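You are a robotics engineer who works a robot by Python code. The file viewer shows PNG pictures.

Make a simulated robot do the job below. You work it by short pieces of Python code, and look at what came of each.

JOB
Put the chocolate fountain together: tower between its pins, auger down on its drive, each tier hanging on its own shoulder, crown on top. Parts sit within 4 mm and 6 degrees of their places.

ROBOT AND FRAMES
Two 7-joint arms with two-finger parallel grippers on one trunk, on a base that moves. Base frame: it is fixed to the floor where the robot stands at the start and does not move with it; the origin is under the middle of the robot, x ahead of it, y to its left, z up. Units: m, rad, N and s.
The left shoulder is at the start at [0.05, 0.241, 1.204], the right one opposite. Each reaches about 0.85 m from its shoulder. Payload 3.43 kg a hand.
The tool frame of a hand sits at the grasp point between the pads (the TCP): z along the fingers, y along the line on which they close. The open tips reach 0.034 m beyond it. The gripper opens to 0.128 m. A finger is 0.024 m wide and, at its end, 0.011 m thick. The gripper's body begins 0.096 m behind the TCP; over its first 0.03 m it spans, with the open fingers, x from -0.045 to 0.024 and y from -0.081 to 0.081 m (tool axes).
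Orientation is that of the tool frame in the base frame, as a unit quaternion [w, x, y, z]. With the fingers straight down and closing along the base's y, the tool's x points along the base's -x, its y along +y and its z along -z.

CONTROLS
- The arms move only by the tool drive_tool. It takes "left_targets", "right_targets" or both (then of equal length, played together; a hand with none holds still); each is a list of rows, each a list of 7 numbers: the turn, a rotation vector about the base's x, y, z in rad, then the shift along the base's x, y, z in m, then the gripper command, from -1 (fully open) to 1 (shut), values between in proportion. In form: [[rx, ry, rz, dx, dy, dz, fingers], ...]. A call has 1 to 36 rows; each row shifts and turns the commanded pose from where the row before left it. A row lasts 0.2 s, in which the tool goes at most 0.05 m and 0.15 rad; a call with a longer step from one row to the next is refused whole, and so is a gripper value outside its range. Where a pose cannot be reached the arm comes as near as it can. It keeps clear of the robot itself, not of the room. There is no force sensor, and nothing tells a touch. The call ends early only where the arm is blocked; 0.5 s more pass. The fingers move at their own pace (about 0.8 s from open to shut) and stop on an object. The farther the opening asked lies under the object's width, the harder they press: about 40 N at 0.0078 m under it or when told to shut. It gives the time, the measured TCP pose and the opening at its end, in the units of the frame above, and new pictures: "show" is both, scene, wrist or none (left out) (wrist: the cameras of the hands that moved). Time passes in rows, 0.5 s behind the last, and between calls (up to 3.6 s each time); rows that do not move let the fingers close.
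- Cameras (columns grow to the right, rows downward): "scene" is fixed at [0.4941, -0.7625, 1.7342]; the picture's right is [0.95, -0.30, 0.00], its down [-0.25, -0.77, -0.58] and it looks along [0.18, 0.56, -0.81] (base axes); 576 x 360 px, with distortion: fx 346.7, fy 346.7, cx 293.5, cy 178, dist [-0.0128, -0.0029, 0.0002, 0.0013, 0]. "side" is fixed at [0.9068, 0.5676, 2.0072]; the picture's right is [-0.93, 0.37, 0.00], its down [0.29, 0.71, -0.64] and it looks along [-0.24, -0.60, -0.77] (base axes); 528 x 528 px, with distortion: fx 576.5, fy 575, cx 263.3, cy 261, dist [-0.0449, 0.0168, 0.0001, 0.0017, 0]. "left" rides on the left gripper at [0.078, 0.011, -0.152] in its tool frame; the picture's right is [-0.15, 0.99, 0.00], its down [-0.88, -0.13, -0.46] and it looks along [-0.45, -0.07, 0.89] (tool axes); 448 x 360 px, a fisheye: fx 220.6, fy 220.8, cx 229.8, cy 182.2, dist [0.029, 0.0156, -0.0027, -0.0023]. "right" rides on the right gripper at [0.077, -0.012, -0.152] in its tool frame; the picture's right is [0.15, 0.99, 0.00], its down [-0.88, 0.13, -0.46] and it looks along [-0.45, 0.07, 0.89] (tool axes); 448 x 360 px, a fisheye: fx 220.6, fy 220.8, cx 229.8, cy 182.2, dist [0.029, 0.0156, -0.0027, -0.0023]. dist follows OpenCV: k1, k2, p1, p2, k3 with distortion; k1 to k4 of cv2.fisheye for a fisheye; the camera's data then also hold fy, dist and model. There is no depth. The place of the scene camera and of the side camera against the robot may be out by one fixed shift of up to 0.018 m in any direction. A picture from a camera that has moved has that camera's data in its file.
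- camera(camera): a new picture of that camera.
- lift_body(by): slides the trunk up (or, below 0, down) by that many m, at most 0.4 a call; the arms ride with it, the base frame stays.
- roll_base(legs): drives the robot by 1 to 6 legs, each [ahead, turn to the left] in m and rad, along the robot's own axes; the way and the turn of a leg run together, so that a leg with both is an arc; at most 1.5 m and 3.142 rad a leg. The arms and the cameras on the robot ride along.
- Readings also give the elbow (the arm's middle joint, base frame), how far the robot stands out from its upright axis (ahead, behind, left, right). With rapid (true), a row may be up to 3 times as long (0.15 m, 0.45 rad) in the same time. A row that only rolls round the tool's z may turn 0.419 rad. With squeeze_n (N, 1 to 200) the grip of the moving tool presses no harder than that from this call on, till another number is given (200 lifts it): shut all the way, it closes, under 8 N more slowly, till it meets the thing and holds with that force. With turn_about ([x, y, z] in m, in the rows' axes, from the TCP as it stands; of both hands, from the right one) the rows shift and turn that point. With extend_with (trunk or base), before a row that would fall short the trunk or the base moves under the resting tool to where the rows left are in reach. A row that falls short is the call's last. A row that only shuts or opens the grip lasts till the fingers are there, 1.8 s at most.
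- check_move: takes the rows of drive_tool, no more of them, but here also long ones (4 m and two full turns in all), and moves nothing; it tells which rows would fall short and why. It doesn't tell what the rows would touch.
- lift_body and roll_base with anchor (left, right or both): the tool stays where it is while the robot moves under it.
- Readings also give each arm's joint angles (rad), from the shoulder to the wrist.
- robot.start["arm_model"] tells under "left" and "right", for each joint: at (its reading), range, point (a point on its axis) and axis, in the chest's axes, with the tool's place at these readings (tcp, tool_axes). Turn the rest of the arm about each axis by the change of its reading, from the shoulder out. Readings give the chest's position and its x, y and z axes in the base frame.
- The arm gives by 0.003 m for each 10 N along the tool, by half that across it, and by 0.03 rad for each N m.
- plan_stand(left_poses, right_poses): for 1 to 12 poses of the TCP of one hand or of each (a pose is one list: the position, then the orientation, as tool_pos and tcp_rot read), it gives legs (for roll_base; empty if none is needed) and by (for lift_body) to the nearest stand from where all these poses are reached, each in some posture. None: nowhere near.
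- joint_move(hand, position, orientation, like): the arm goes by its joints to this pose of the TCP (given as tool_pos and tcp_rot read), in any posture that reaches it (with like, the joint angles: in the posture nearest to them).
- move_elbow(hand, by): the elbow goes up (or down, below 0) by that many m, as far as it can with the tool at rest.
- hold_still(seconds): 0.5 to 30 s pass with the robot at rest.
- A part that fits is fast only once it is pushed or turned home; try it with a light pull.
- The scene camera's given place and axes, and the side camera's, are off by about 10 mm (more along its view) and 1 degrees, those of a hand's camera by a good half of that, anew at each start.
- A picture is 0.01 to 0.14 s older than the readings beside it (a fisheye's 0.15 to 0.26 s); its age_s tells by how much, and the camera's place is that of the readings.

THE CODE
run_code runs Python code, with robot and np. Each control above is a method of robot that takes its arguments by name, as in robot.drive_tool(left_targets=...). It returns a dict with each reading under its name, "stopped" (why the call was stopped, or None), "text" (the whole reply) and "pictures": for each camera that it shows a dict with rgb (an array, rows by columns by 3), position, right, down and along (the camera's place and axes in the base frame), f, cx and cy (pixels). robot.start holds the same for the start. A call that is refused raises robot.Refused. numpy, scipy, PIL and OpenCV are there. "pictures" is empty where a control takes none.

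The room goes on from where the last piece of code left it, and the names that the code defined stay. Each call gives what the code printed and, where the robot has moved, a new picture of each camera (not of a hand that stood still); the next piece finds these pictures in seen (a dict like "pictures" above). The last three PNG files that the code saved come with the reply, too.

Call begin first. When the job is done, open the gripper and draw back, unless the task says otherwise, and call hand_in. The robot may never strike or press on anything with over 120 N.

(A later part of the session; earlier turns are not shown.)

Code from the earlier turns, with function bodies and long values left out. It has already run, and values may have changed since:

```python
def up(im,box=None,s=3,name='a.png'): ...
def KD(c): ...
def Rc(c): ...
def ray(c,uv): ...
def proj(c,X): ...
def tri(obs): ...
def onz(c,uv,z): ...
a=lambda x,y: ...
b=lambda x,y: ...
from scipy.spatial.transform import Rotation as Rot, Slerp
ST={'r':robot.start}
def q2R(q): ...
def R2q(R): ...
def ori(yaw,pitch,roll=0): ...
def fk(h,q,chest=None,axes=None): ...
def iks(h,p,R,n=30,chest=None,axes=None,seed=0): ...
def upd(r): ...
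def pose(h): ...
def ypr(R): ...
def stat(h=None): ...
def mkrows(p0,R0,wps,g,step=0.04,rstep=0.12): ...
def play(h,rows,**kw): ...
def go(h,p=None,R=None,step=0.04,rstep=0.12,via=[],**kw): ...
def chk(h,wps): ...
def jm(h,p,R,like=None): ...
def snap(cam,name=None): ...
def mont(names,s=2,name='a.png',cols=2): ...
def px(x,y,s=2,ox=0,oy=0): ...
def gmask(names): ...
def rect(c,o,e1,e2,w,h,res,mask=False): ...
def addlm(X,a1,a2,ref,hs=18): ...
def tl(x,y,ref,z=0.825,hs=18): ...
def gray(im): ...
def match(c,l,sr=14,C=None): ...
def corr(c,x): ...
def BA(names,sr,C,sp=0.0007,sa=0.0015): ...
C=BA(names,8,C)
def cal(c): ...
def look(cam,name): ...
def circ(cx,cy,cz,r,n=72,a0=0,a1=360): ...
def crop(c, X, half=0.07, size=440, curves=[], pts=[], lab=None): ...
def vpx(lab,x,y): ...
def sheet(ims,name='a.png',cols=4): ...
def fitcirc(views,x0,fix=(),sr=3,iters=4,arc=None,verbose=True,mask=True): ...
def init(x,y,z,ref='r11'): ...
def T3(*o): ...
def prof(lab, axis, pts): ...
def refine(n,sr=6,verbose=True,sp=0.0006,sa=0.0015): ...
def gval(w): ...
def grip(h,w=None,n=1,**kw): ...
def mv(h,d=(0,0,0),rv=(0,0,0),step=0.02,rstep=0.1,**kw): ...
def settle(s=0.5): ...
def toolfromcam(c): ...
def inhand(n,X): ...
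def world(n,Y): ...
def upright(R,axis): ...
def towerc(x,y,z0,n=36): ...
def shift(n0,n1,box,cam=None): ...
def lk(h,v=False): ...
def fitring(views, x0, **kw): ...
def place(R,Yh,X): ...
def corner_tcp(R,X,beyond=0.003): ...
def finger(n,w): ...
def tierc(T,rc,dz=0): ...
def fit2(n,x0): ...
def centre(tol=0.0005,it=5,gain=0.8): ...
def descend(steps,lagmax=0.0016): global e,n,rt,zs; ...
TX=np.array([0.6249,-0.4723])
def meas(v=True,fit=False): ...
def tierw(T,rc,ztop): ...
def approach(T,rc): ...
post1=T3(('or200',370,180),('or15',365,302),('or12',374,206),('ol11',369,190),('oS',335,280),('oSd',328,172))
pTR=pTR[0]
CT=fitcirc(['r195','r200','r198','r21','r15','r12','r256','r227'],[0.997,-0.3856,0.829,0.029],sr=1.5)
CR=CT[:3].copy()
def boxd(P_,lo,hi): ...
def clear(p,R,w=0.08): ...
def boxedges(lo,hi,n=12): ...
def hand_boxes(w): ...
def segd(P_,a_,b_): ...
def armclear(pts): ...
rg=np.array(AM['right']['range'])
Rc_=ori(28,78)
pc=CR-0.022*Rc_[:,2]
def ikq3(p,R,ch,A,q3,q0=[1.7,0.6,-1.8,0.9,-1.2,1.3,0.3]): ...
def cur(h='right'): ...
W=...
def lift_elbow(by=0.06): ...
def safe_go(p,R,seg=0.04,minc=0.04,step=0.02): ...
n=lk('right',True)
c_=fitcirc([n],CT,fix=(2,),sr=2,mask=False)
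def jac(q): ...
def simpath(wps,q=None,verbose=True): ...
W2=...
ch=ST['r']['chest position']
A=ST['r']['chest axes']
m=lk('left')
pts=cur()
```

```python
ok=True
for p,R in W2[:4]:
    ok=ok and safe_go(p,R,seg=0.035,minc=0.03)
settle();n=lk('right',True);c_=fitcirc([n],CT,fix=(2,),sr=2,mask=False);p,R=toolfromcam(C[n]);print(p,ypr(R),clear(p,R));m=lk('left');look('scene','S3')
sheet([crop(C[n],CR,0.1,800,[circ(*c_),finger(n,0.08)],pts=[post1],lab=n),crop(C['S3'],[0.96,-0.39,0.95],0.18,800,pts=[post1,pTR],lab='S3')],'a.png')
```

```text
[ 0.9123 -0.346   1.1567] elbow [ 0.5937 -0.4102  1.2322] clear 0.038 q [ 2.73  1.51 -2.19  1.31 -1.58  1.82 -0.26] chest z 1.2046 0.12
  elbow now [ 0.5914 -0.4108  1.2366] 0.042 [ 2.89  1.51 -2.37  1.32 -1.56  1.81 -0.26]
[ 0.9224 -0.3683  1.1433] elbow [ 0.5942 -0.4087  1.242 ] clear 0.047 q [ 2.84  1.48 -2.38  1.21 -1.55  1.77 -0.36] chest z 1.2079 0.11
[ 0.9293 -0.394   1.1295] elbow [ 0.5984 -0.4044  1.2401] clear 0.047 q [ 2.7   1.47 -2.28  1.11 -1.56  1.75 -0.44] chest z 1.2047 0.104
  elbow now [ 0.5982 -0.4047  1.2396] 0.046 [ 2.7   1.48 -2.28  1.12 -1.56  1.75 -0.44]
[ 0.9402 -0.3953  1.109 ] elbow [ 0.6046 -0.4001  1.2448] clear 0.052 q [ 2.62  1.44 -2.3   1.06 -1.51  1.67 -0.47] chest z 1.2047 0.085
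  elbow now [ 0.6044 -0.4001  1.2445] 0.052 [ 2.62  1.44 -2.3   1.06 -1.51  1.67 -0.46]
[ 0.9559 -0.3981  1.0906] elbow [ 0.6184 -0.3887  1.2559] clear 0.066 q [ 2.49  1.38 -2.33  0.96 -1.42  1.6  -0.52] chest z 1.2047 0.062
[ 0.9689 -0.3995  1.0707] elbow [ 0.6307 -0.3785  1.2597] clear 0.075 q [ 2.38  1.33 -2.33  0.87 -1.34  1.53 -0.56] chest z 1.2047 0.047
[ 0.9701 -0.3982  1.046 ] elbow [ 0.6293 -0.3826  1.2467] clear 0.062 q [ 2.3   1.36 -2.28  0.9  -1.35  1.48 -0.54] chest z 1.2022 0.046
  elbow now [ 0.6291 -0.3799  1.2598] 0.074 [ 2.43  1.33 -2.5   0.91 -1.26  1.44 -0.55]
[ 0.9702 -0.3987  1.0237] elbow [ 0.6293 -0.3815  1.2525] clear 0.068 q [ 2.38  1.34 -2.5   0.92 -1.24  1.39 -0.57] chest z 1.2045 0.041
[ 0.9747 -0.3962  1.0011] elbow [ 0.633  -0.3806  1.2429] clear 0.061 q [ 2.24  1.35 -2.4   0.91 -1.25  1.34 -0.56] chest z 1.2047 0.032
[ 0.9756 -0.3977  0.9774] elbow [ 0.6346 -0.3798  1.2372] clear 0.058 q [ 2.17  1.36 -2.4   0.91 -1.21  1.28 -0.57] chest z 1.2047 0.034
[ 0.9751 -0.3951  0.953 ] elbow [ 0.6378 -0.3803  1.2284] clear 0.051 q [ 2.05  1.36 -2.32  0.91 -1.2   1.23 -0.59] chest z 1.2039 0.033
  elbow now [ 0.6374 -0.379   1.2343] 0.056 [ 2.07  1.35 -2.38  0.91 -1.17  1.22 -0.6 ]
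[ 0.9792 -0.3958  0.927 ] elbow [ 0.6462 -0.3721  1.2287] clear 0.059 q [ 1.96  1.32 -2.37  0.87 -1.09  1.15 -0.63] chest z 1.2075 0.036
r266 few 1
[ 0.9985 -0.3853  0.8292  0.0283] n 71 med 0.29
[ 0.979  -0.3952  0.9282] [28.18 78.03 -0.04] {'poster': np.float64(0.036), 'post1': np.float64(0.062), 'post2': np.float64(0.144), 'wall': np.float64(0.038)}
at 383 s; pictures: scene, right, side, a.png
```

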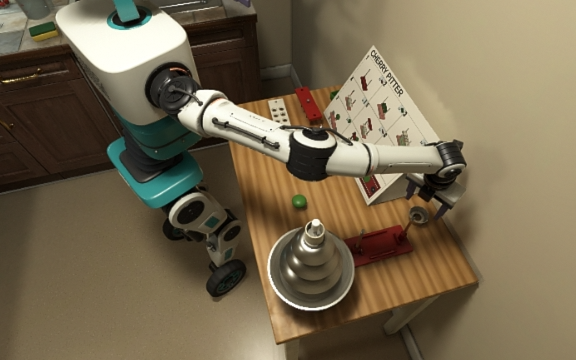

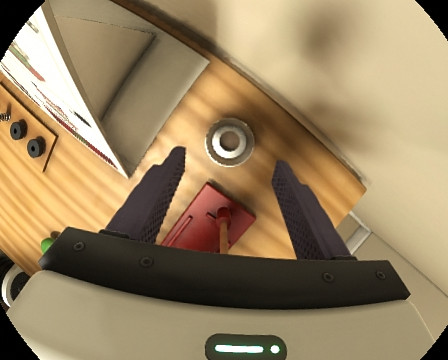

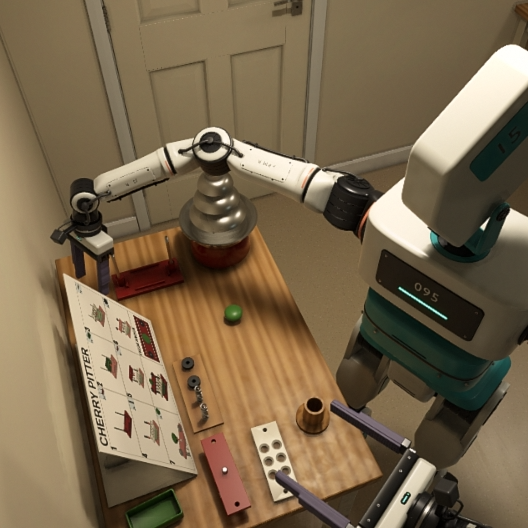

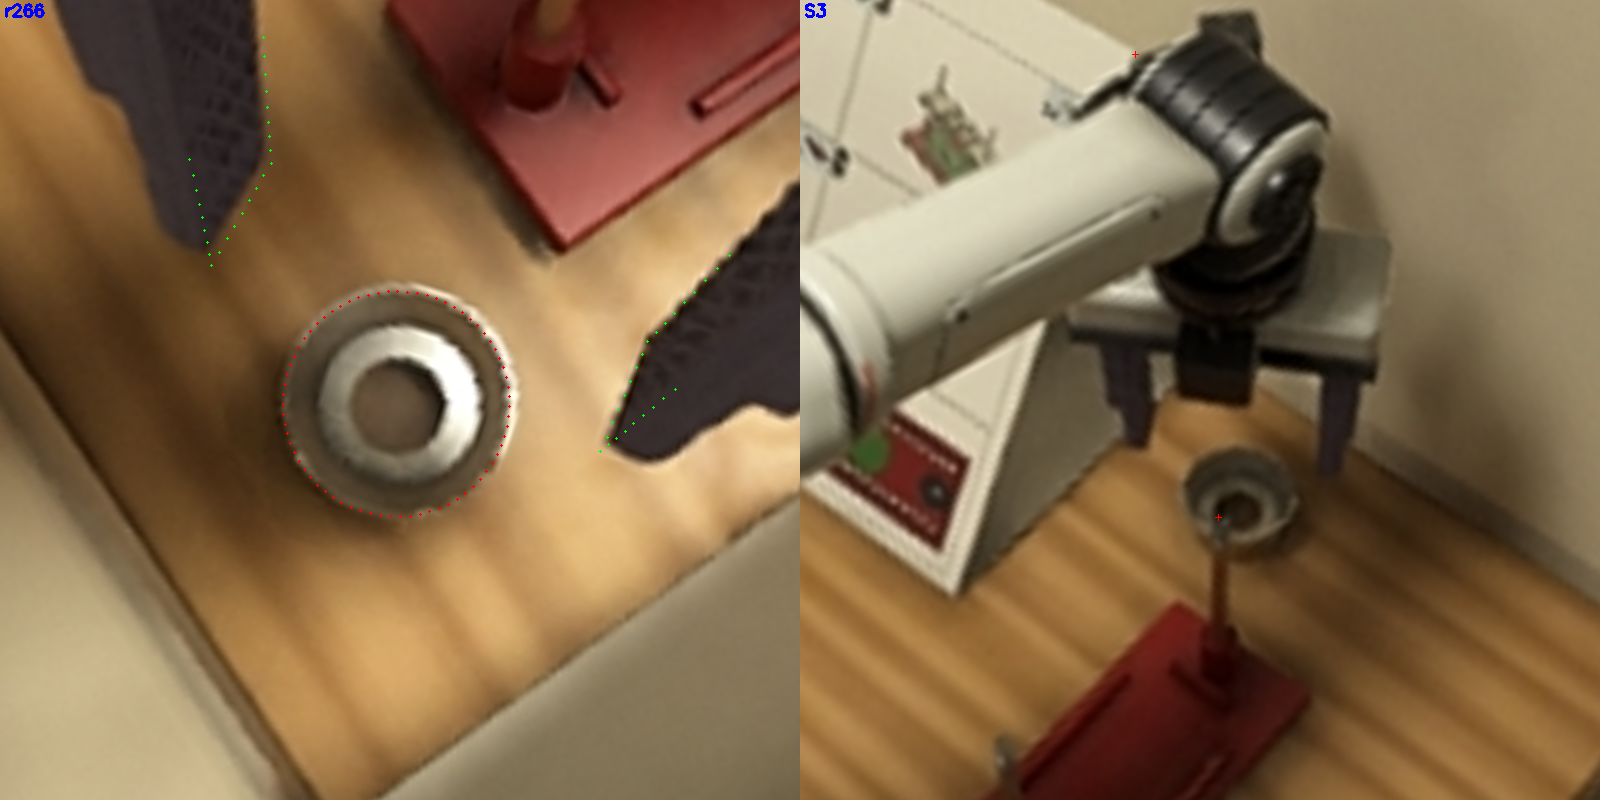

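```python
CW=np.array([0,0.0008,0.021]);pc=CR-Rc_@CW
ok=safe_go(pc-0.04*Rc_[:,2],Rc_,seg=0.045,minc=0.03,step=0.012) and safe_go(pc-0.012*Rc_[:,2],Rc_,seg=0.045,minc=0.03,step=0.008) and safe_go(pc,Rc_,minc=0.03,step=0.004)
settle();n=lk('right',True);c_=fitcirc([n],CT,fix=(2,),sr=2,mask=False);p,R=toolfromcam(C[n]);print(p,ypr(R),clear(p,R),inhand(n,c_[:3]),inhand(n,CR));look('scene','S3')
sheet([crop(C[n],CR,0.06,800,[circ(*c_),circ(*CR,0.029),finger(n,0.08)],pts=[post1],lab=n),crop(C['S3'],[0.96,-0.39,0.92],0.18,800,pts=[post1,pTR],lab='S3')],'a.png')
```

```text
[ 0.9853 -0.3894  0.8907] elbow [ 0.6585 -0.3608  1.2085] clear 0.059 q [ 1.7   1.28 -2.19  0.8  -1.05  1.09 -0.66] chest z 1.2062 0.025
  elbow now [ 0.6656 -0.3556  1.2252] 0.073 [ 1.85  1.24 -2.48  0.8  -0.88  1.02 -0.7 ]
[ 0.9909 -0.3882  0.8615] elbow [ 0.6785 -0.3396  1.2013] clear 0.08 q [ 1.66  1.18 -2.39  0.69 -0.79  1.   -0.77] chest z 1.2044 0.018
[ 0.9937 -0.3873  0.8496] elbow [ 0.6801 -0.336   1.189 ] clear 0.08 q [ 1.52  1.17 -2.22  0.64 -0.83  1.01 -0.77] chest z 1.2073 0.018
r268 few 0
[ 0.9965 -0.3854  0.8292  0.0284] n 70 med 0.32
[ 0.9929 -0.3867  0.8485] [28.13 78.04 -0.01] {'poster': np.float64(0.023), 'post1': np.float64(0.018), 'post2': np.float64(0.137), 'wall': np.float64(0.024)} [-0.0003  0.0005  0.0196] [0.0005 0.0008 0.0198]
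at 389 s; pictures: scene, right, side, a.png
```

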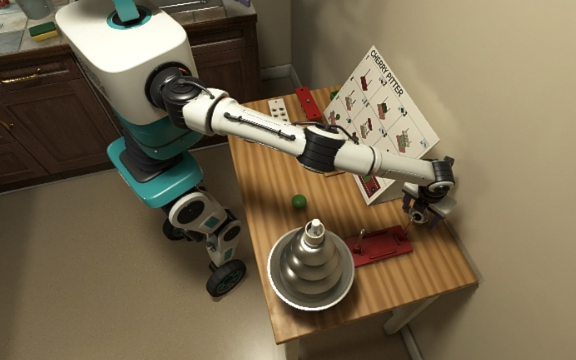

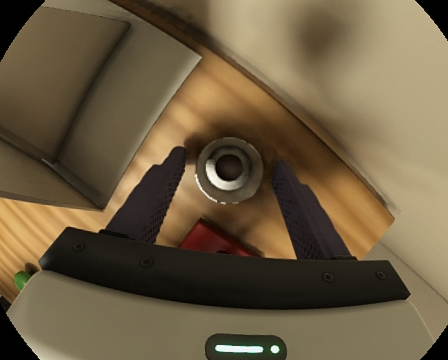

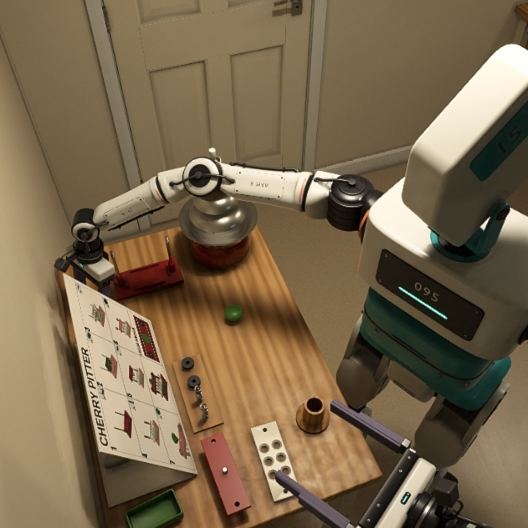

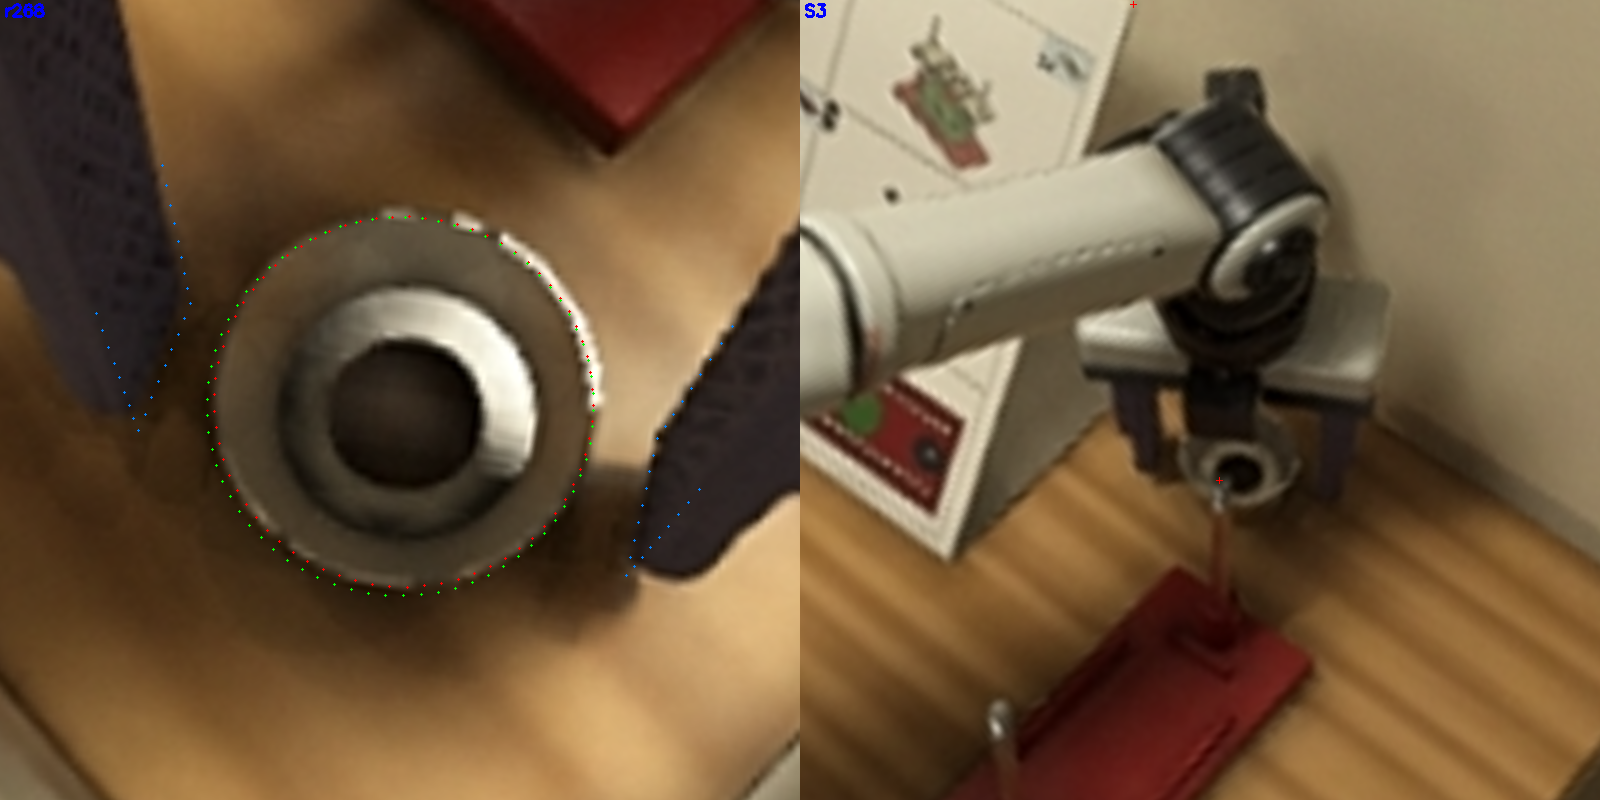

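```python
nG0=n;c0=c_.copy()
grip('right',None,squeeze_n=18);settle();stat('right');nG1=lk('right');CB=(205,145,254,194);print(shift(nG0,nG1,CB))
mv('right',-0.03*Rc_[:,2],step=0.006);settle();stat('right');n=lk('right');print(shift(nG1,n,CB),armclear(cur()))
def crownc(X): return [circ(X[0],X[1],X[2],0.029,48),circ(X[0],X[1],X[2]-0.018,0.012,36),circ(X[0],X[1],X[2]-0.018,0.0205,36),circ(X[0],X[1],X[2]-0.031,0.0225,36)]
TH=[inhand(nG0,q) for q in crownc(c0)];Tt=inhand(nG0,c0[:3]);Tax=inhand(nG0,c0[:3]+[0,0,1])-Tt
sheet([crop(C[k],world(k,Tt),0.045,600,[world(k,t) for t in TH[:3]],lab=k) for k in(nG0,nG1,n)],'a.png')
```

```text
right [ 0.994  -0.387   0.8498] ypr [27.93 78.05  0.01] open 0.0554 q [ 1.53  1.17 -2.22  0.64 -0.83  1.01 -0.77] elb [0.6815, -0.3366, 1.1887]
base [0.2907, 0.0558, 0.44] chest [0.2912, 0.0558, 1.2071] t 391.0
r269 few 0
[ 0.5  -0.13  0.97]
right [ 0.9885 -0.3892  0.8784] ypr [27.94 78.03 -0.1 ] open 0.0554 q [ 1.68  1.25 -2.25  0.76 -0.96  1.05 -0.7 ] elb [0.6654, -0.3558, 1.2082]
base [0.2907, 0.0558, 0.44] chest [0.2913, 0.0557, 1.2071] t 392.9
r270 few 0
[ 0.25 -0.31  0.88] 0.066
at 393 s; pictures: scene, right, side, a.png
```

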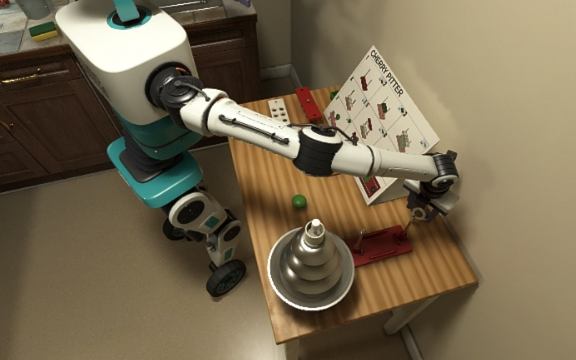

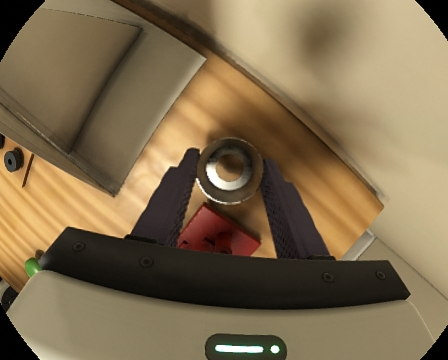

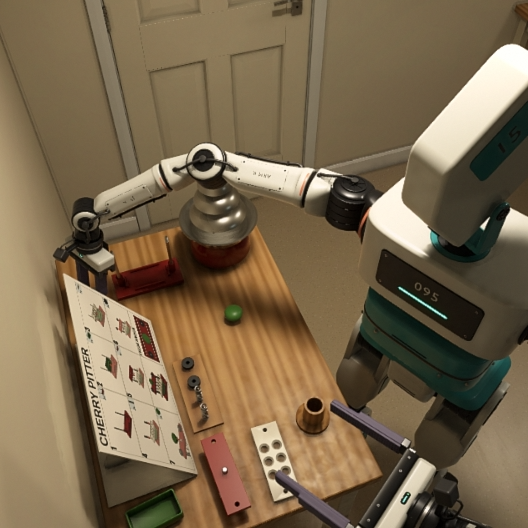

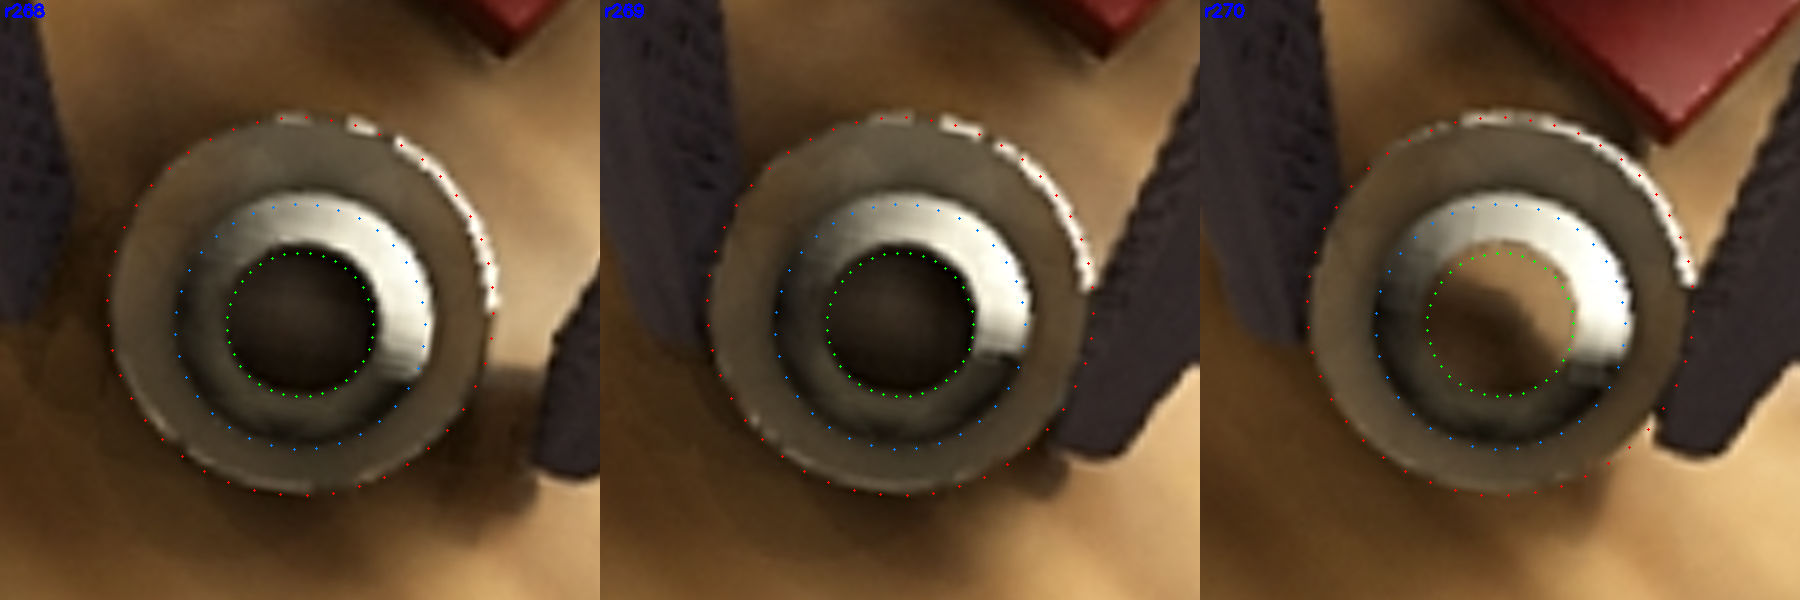

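```python
ok=True
for p,R in [W2[3],W2[2],W2[1]]:
    ok=ok and safe_go(p,R,seg=0.04,minc=0.03,step=0.015)
settle();n=lk('right');print(shift(nG1,n,CB))
for nm,WB in {'a':[([0.96,-0.36,1.13],Rc_),([0.95,-0.27,1.16],Rc_),([0.92,-0.12,1.16],Rc_),([0.84,0.0,1.16],Rc_)],
              'b':[([0.93,-0.39,1.13],ori(28,75)),([0.90,-0.30,1.17],ori(28,74)),([0.87,-0.2,1.19],ori(28,74)),([0.83,0.0,1.19],ori(28,74))]}.items():
    print(nm,chk('right',WB));simpath(WB)
    pp,RR=pose('right')
    for (p0_,R0_),(p1_,R1_) in zip([(pp,RR)]+WB[:-1],WB):
        cl=[clear(np.array(p0_)+(np.array(p1_)-p0_)*t,R1_) for t in np.linspace(0,1,8)]
        print('   ',{k:float(min(c_[k] for c_ in cl)) for k in cl[0]})
```

```text
[ 0.983  -0.3923  0.9054] elbow [ 0.6537 -0.3657  1.2164] clear 0.058 q [ 1.79  1.3  -2.25  0.83 -1.07  1.1  -0.65] chest z 1.2071 0.027
  elbow now [ 0.6566 -0.3627  1.2232] 0.064 [ 1.77  1.28 -2.28  0.82 -1.02  1.08 -0.66]
[ 0.9777 -0.3944  0.9288] elbow [ 0.6445 -0.3731  1.222 ] clear 0.053 q [ 1.87  1.34 -2.22  0.87 -1.15  1.17 -0.62] chest z 1.2082 0.035
  elbow now [ 0.6498 -0.3696  1.2372] 0.067 [ 1.97  1.31 -2.43  0.87 -1.04  1.11 -0.64]
[ 0.9772 -0.3981  0.9664] elbow [ 0.637  -0.3795  1.2369] clear 0.058 q [ 2.08  1.35 -2.35  0.9  -1.2   1.24 -0.59] chest z 1.2099 0.035
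  elbow now [ 0.6371 -0.3794  1.2368] 0.058 [ 2.08  1.35 -2.35  0.9  -1.19  1.24 -0.59]
[ 0.9749 -0.3975  1.001 ] elbow [ 0.6316 -0.3833  1.2423] clear 0.059 q [ 2.17  1.37 -2.31  0.92 -1.28  1.34 -0.56] chest z 1.2099 0.034
  elbow now [ 0.632  -0.3829  1.2465] 0.062 [ 2.26  1.35 -2.45  0.92 -1.23  1.32 -0.57]
[ 0.9686 -0.3987  1.0361] elbow [ 0.6272 -0.3865  1.2482] clear 0.061 q [ 2.31  1.37 -2.34  0.92 -1.33  1.44 -0.55] chest z 1.2065 0.045
  elbow now [ 0.6271 -0.3852  1.2547] 0.067 [ 2.38  1.35 -2.46  0.92 -1.28  1.42 -0.56]
[ 0.97   -0.3993  1.0697] elbow [ 0.6326 -0.3771  1.262 ] clear 0.078 q [ 2.4   1.31 -2.4   0.86 -1.3   1.52 -0.56] chest z 1.2021 0.046
[ 0.25 -0.23  0.8 ]
a every row is in reach
[ 0.96 -0.36  1.13] q [ 2.55  1.28 -2.38  0.97 -1.36  1.64 -0.43] elbow [ 0.627  -0.3761  1.2803] min clear 0.079 end 0.093
[ 0.95 -0.27  1.16] q [ 2.59  1.21 -2.35  1.2  -1.32  1.66 -0.15] elbow [ 0.6301 -0.3666  1.2987] min clear 0.094 end 0.114
[ 0.92 -0.12  1.16] q [ 2.52  1.04 -2.3   1.49 -1.21  1.54  0.26] elbow [ 0.649  -0.3303  1.3318] min clear 0.115 end 0.163
[0.84 0.   1.16] q [ 2.53  0.86 -2.23  1.76 -1.12  1.44  0.66] elbow [ 0.6563 -0.288   1.3693] min clear 0.165 end 0.219
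    {'poster': 0.056, 'post1': 0.105, 'post2': 0.196, 'wall': 0.046}
    {'poster': 0.07, 'post1': 0.157, 'post2': 0.236, 'wall': 0.07}
    {'poster': 0.073, 'post1': 0.21, 'post2': 0.28, 'wall': 0.084}
    {'poster': 0.089, 'post1': 0.31, 'post2': 0.349, 'wall': 0.12}
b every row is in reach
[ 0.93 -0.39  1.13] q [ 2.74  1.46 -2.34  1.11 -1.54  1.74 -0.43] elbow [ 0.599  -0.4047  1.2419] min clear 0.048 end 0.048
[ 0.9  -0.3   1.17] q [ 2.81  1.46 -2.28  1.44 -1.5   1.83 -0.1 ] elbow [ 0.5954 -0.4066  1.2434] min clear 0.044 end 0.049
[ 0.87 -0.2   1.19] q [ 2.79  1.35 -2.27  1.67 -1.36  1.77  0.23] elbow [ 0.604  -0.3943  1.2752] min clear 0.051 end 0.081
[0.83 0.   1.19] q [ 2.59  0.89 -2.19  1.8  -1.13  1.47  0.7 ] elbow [ 0.6456 -0.2994  1.3724] min clear 0.085 end 0.214
    {'poster': 0.055, 'post1': 0.106, 'post2': 0.197, 'wall': 0.054}
    {'poster': 0.109, 'post1': 0.145, 'post2': 0.207, 'wall': 0.103}
    {'poster': 0.116, 'post1': 0.198, 'post2': 0.246, 'wall': 0.133}
    {'poster': 0.145, 'post1': 0.27, 'post2': 0.292, 'wall': 0.163}
at 404 s; pictures: scene, right, side
```

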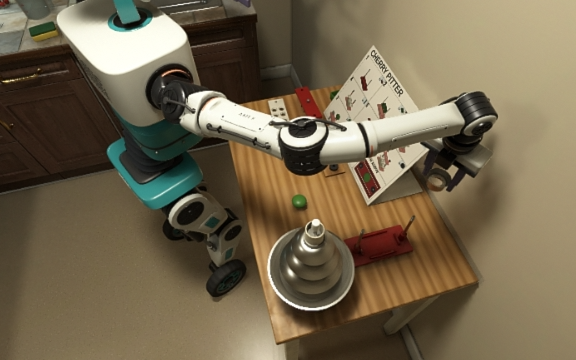

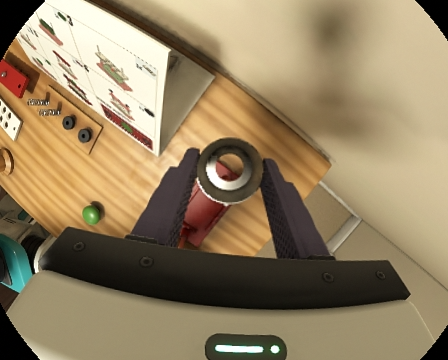

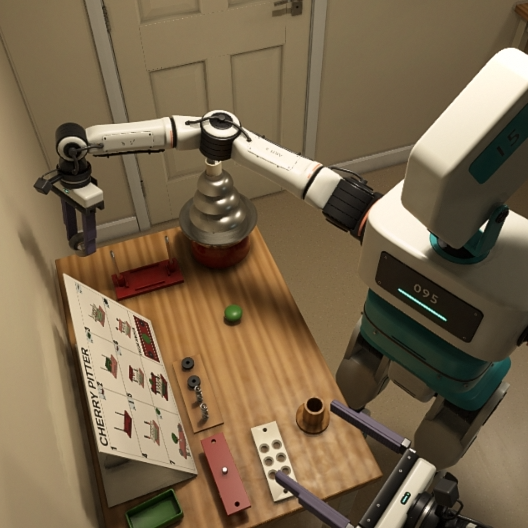

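```python
WB=[([0.96,-0.36,1.13],Rc_),([0.95,-0.27,1.16],Rc_),([0.92,-0.12,1.16],Rc_),([0.84,0.0,1.17],Rc_)]
ok=True
for p,R in WB: ok=ok and safe_go(p,R,seg=0.08,minc=0.04,step=0.02)
b0=np.array(ST['r']['robot x, y, heading']);L=-0.255;th=-0.44;mn=1
for s in np.linspace(0,1,7):
    a_=th*s;d=Rot.from_euler('z',b0[2]).apply([L/th*np.sin(a_),L/th*(1-np.cos(a_)),0]);A=Rot.from_euler('z',a_+b0[2]).as_matrix().T
    ch=np.array(ST['r']['chest position'])+d
    pr,_=fk('right',ST['r']['right_joint angles'],ch,A);mn=min(mn,armclear(pr),np.linalg.norm(pr[-1][:2]-TX)-0.1)
    print(np.round(ch[:2],3),armclear(pr),'R elbow',pr[3],'tcp',pr[-1])
if ok and mn>0.08:
    upd(robot.roll_base(legs=[[L,th]]));settle(1);stat();n=lk('right',True);print(shift(nG1,n,CB))
```

```text
[ 0.9568 -0.3611  1.1313] elbow [ 0.6293 -0.3788  1.265 ] clear 0.079 q [ 2.41  1.32 -2.12  0.99 -1.47  1.71 -0.42] chest z 1.2023 0.074
[ 0.9549 -0.3142  1.1458] elbow [ 0.6323 -0.3751  1.2703] clear 0.086 q [ 2.41  1.3  -2.09  1.11 -1.46  1.72 -0.27] chest z 1.2023 0.072
[ 0.9519 -0.2694  1.1576] elbow [ 0.6388 -0.3664  1.2792] clear 0.099 q [ 2.39  1.25 -2.06  1.2  -1.43  1.73 -0.14] chest z 1.2023 0.07
[ 0.934  -0.1951  1.161 ] elbow [ 0.6451 -0.3567  1.2905] clear 0.114 q [ 2.4   1.2  -2.08  1.38 -1.37  1.69  0.09] chest z 1.202 0.081
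[ 0.9212 -0.1183  1.1568] elbow [ 0.66   -0.3344  1.3075] clear 0.143 q [ 2.37  1.1  -2.07  1.49 -1.31  1.62  0.29] chest z 1.2024 0.086
[ 0.8794 -0.0606  1.1667] elbow [ 0.6662 -0.3189  1.3208] clear 0.164 q [ 2.36  1.03 -2.02  1.64 -1.27  1.62  0.5 ] chest z 1.2024 0.133
[ 0.8425 -0.0011  1.1675] elbow [ 0.6731 -0.2899  1.3413] clear 0.199 q [ 2.37  0.92 -2.    1.73 -1.21  1.57  0.69] chest z 1.2008 0.189
[0.292 0.057] 0.199 R elbow [ 0.6731 -0.2898  1.3414] tcp [0.8425 0.0001 1.1674]
[0.253 0.04 ] 0.168 R elbow [ 0.6076 -0.3334  1.3414] tcp [ 0.7978 -0.0568  1.1674]
[0.213 0.026] 0.164 R elbow [ 0.5391 -0.3722  1.3414] tcp [ 0.749  -0.1102  1.1674]
[0.172 0.015] 0.187 R elbow [ 0.468  -0.4058  1.3414] tcp [ 0.6965 -0.1599  1.1674]
[0.13  0.008] 0.231 R elbow [ 0.3945 -0.4341  1.3414] tcp [ 0.6404 -0.2056  1.1674]
[0.088 0.003] 0.268 R elbow [ 0.3192 -0.457   1.3414] tcp [ 0.5812 -0.2471  1.1674]
[0.045 0.001] 0.293 R elbow [ 0.2424 -0.4743  1.3414] tcp [ 0.5191 -0.2841  1.1674]
left [0.5259 0.048  1.2002] ypr [-85.19   5.04  -0.21] open 0.1283 q [ 1.15  0.88 -0.95  1.79 -0.68  0.8  -1.01] elb [0.2902, 0.4701, 1.1286]
right [ 0.5189 -0.2845  1.168 ] ypr [ 2.87 77.83  0.08] open 0.0554 q [ 2.38  0.92 -2.    1.74 -1.21  1.57  0.69] elb [0.243, -0.4744, 1.3409]
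base [0.0463, 0.0007, 0.0] chest [0.0452, -0.0007, 1.201] t 415.3
r272 11 before [-1.03  0.18] corr [-0.3 -2.1 -0.6 -1.4  0.2 -0. ] res 0.05
[ 7.     -8.     -0.0901]
at 415 s; pictures: scene, right, left, side
```

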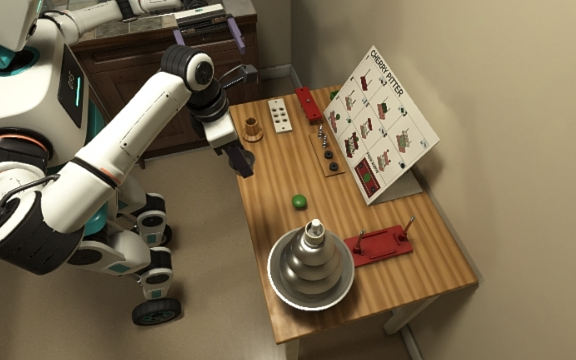

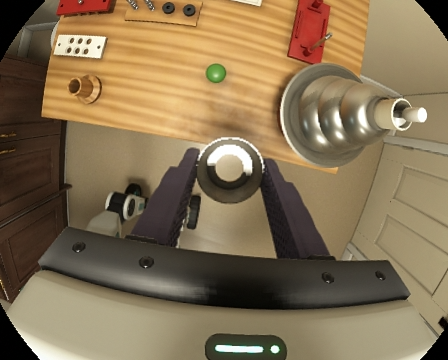

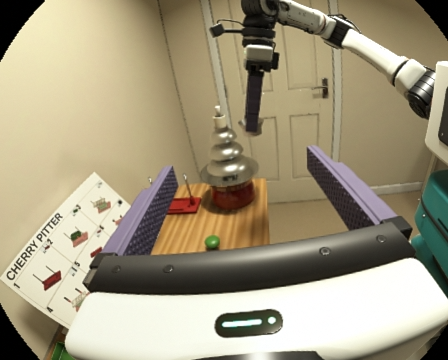

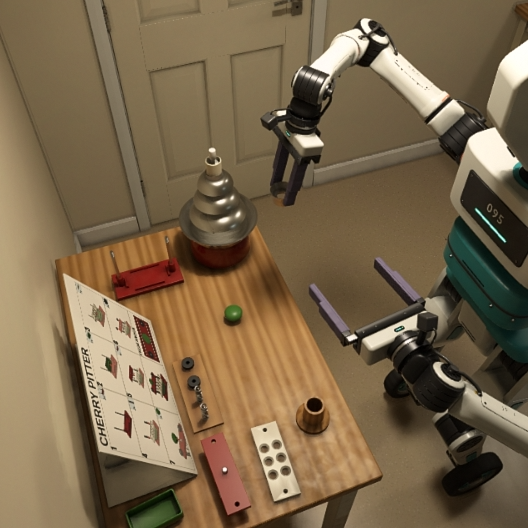

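```python
Rp=upright(ori(0,78),Tax);print(ypr(Rp))
W=[(place(Rp,Tt,[0.60,-0.27,1.20]),Rp)];print(chk('right',W+[(place(Rp,Tt,[*TX,1.20]),Rp),(place(Rp,Tt,[*TX,1.135]),Rp)]))
go('right',*W[0],step=0.02);settle();stat('right')
WL=[([0.60,-0.06,1.10],ori(-88,0))];t=chk('left',WL);print(t)
if t.startswith('every'): go('left',*WL[0]);settle();stat('left')
n=lk('right',True);m=lk('left',True)
sheet([crop(C[k],world(n,Tt)-[0,0,0.012],0.05,600,[world(n,t) for t in TH],lab=k) for k in(n,m)]+[crop(C[m],world(n,Tt)-[0,0,0.012],0.05,600,lab='raw')],'a.png')
```

```text
[-0.   78.04 -0.01]
every row is in reach
right [ 0.5957 -0.2671  1.2213] ypr [ 0.24 78.18 -0.09] open 0.0554 q [ 2.29  0.64 -1.95  1.26 -1.17  1.64  0.56] elb [0.297, -0.411, 1.3663]
base [0.0463, 0.0007, 0.0] chest [0.0451, -0.0007, 1.201] t 417.3
every row is in reach
left [ 0.6001 -0.0579  1.1008] ypr [-88.34  -0.06   0.06] open 0.1283 q [ 1.03  0.41 -0.98  1.28 -0.71  0.88 -1.36] elb [0.3504, 0.3471, 1.0627]
base [0.0463, 0.0007, 0.0] chest [0.0452, -0.0007, 1.201] t 419.8
r273 16 before [ 0.46 -0.56] corr [ 1.8  1.1  1.1  0.4 -0.1 -0.5] res 0.06
l274 6 before [0.07 0.65] corr [-1.3  1.1 -1.4  0.3  0.3 -1.3] res 0.08
at 420 s; pictures: scene, right, left, side, a.png
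```

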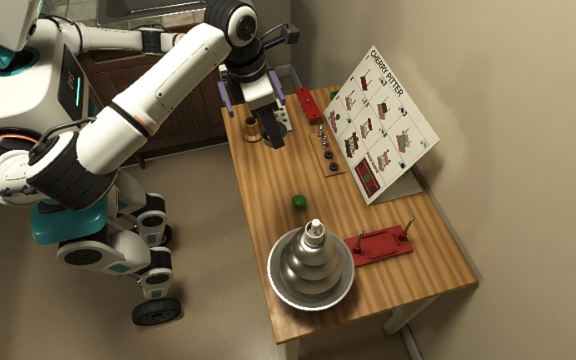

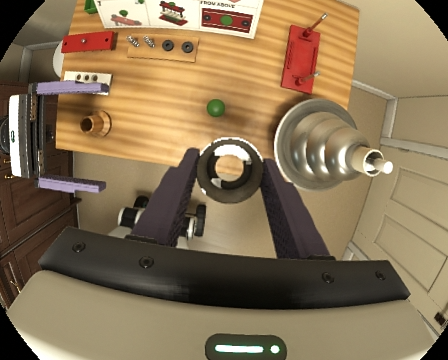

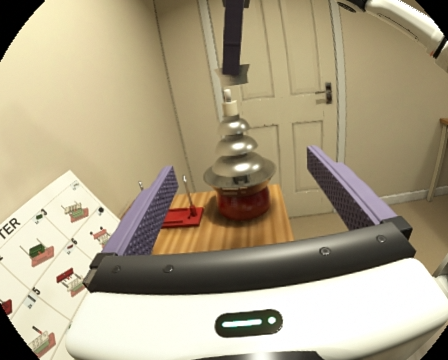

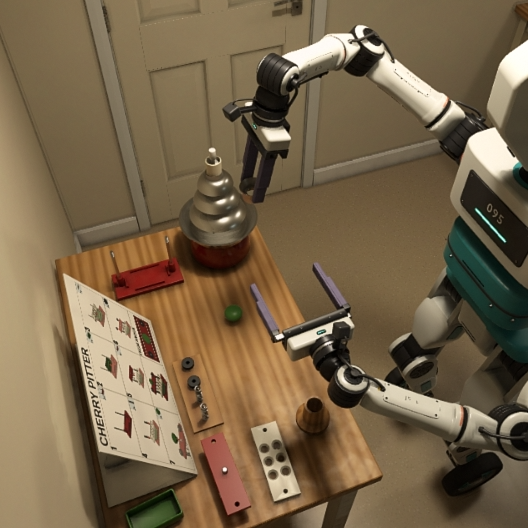

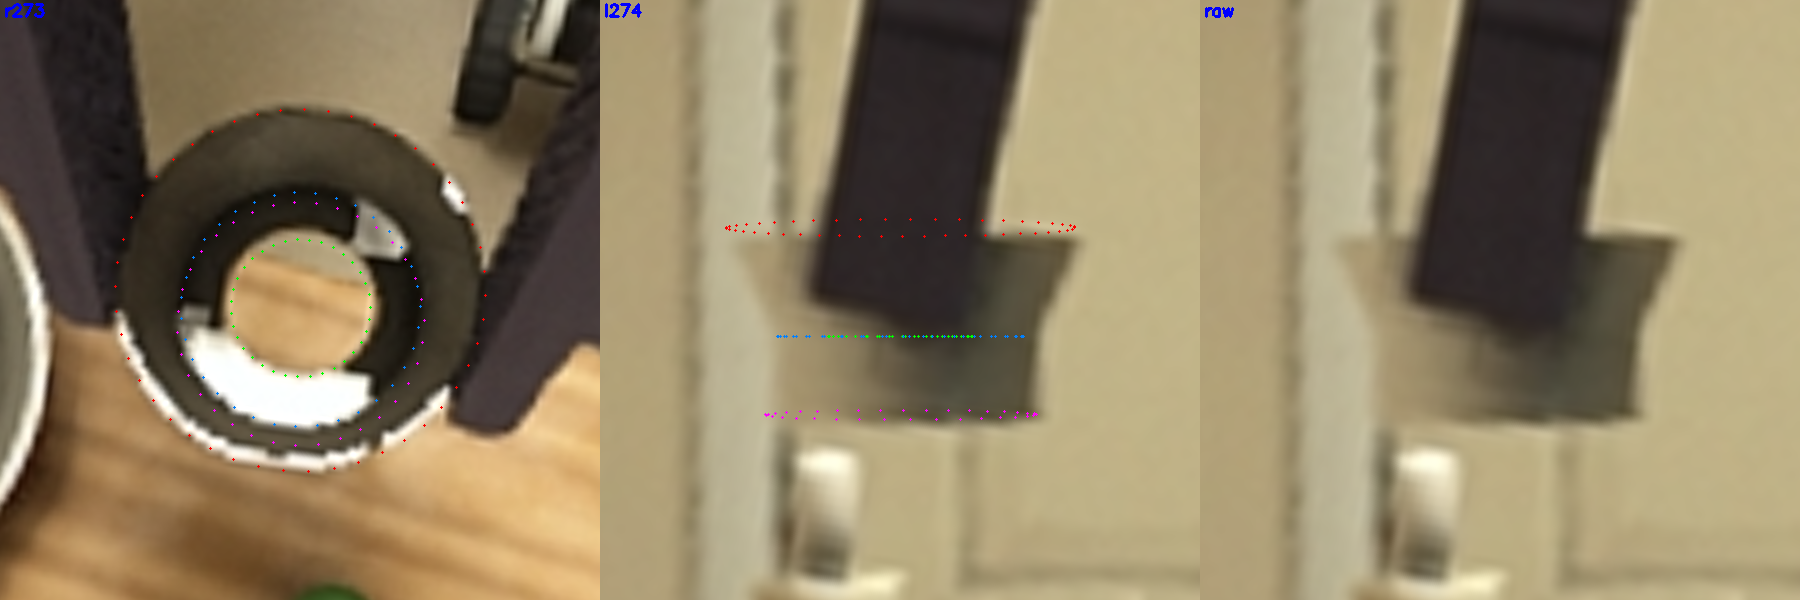

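```python
e=world(n,Tt);rc=fitcirc([n],[*e,0.029],fix=(2,),sr=1.5,mask=False);hc=fitcirc([n],[*e[:2],e[2]-0.015,0.012],fix=(2,),sr=1.5,mask=False)
print(inhand(n,rc[:3]),Tt,hc[:2]-rc[:2])
Tt=inhand(n,rc[:3]);TH=[inhand(n,q) for q in [circ(*rc[:3],0.029,48),circ(*rc[:2],rc[2]-0.015,0.012,36),circ(*rc[:2],rc[2]-0.031,0.022,36)]]
go('right',place(Rp,Tt,[*TX,1.20]),Rp,step=0.02);settle();stat('right')
WL=[([0.60,-0.24,1.08],ori(-84,10))];t=chk('left',WL);print(t)
if t.startswith('every'): go('left',*WL[0]);settle();stat('left')
n,e,rt=centre(0.001,4,0.7);m=lk('left',True)
sheet([crop(C[n],e,0.045,800,[world(n,t) for t in TH[:2]]+[circ(*rt)],pts=[[*TX,1.149]],lab=n),crop(C[m],[*TX,1.15],0.07,800,[world(n,t) for t in TH]+[circ(*rt)],lab=m)],'a.png')
```

```text
[ 0.5992 -0.2682  1.1999  0.0289] n 56 med 0.2
[ 0.5991 -0.2679  1.1849  0.0127] n 72 med 0.2
[-0.0006  0.0009  0.0196] [-0.0003  0.0005  0.0196] [-0.      0.0003]
right [ 0.6225 -0.4728  1.2177] ypr [-0.23 77.83 -0.02] open 0.0554 q [ 2.21  0.74 -2.    0.73 -1.27  1.71 -0.05] elb [0.2968, -0.4356, 1.3366]
base [0.0463, 0.0007, 0.0] chest [0.0452, -0.0007, 1.2009] t 423.1
every row is in reach
left [ 0.6008 -0.2419  1.0813] ypr [-83.71   9.97  -0.43] open 0.1283 q [ 1.23  0.   -1.25  1.05 -0.95  0.56 -1.11] elb [0.3882, 0.226, 1.1054]
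base [0.0463, 0.0007, 0.0] chest [0.0452, -0.0006, 1.2009] t 425.1
r275 collar [ 0.6252 -0.4742  1.1976] diff mm [ 0.3 -1.9] tilt [-0.34 -0.06] open 0.0554
r276 collar [ 0.6259 -0.4726  1.1978] diff mm [ 1.  -0.3] tilt [-0.27 -0.01] open 0.0554
r277 collar [ 0.6255 -0.4729  1.1971] diff mm [ 0.6 -0.6] tilt [-0.23 -0.08] open 0.0554
l278 few 3
at 427 s; pictures: scene, right, left, side, a.png
```

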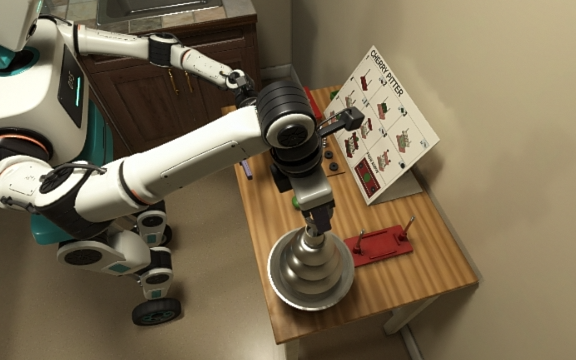

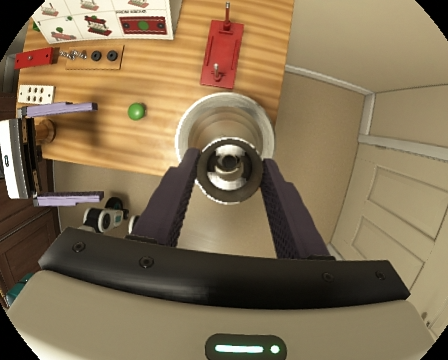

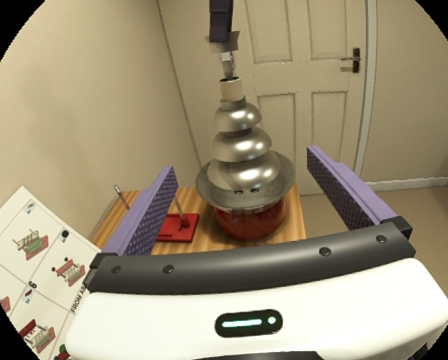

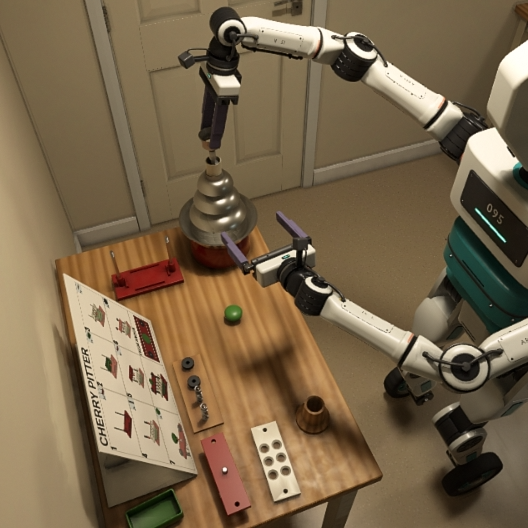

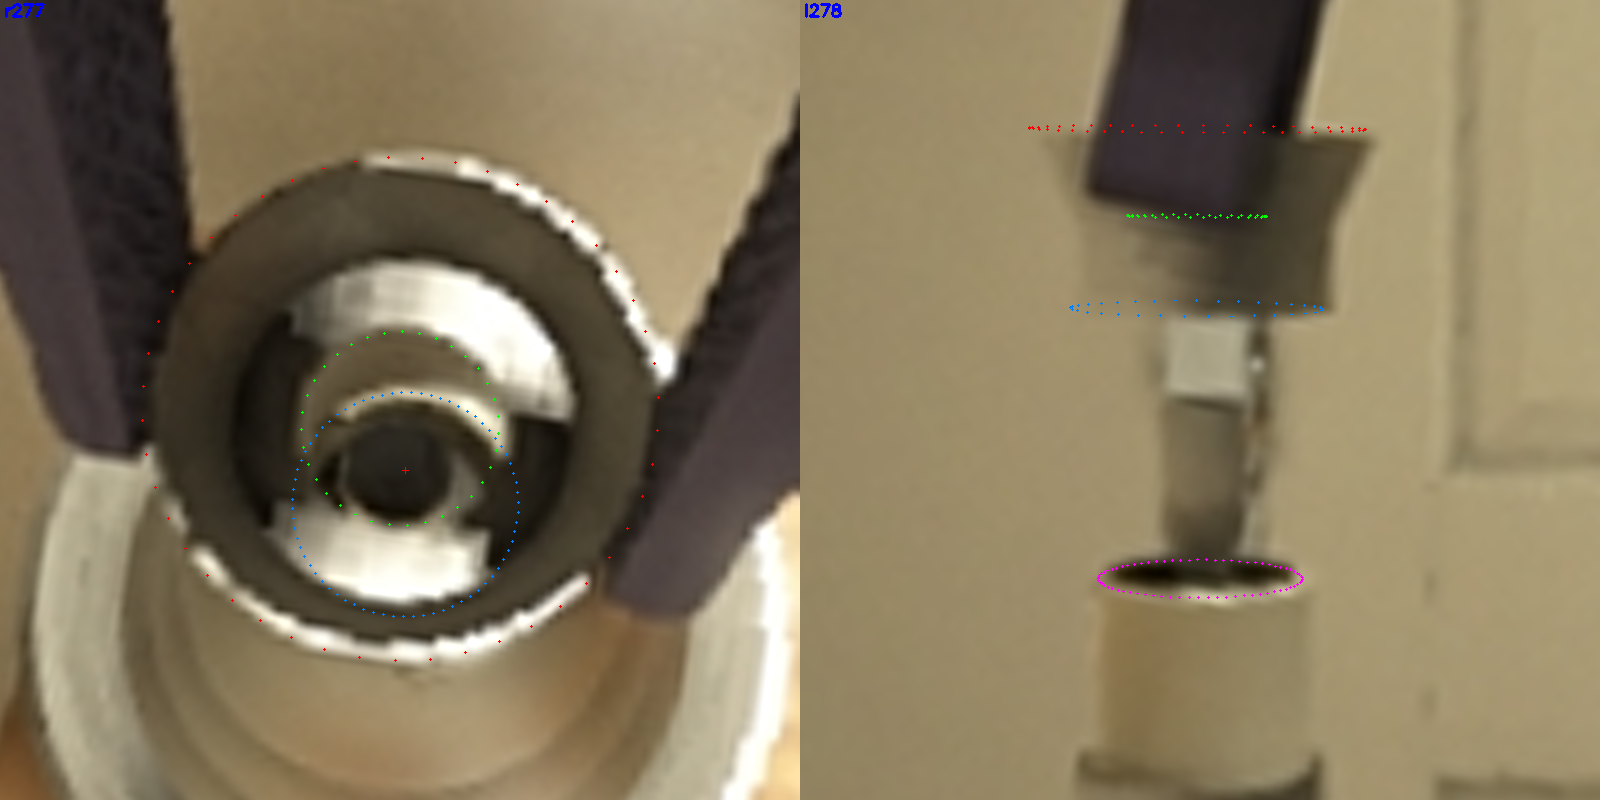

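```python
mv('right',(0,0.0004,1.172-e[2]),step=0.005);settle();n,e,rt=centre(0.001,3,0.7)
mv('right',(0,0,1.154-e[2]),step=0.004);settle();n,e,rt=centre(0.0006,4,0.7);m=lk('left')
sheet([crop(C[n],e,0.04,800,[world(n,t) for t in TH[:2]],pts=[[*TX,1.149]],lab=n),crop(C[m],[*TX,1.125],0.04,800,[world(n,t) for t in TH[2:]]+[circ(*TX,1.1185,0.019)],lab=m)],'a.png')
```

```text
r279 collar [ 0.6239 -0.4724  1.1731] diff mm [-1.  -0.1] tilt [-0.29 -0.03] open 0.0554
r280 collar [ 0.6251 -0.4724  1.1555] diff mm [ 0.2 -0.1] tilt [-0.17 -0.  ] open 0.0554
l281 few 3
at 431 s; pictures: scene, right, side, a.png
```

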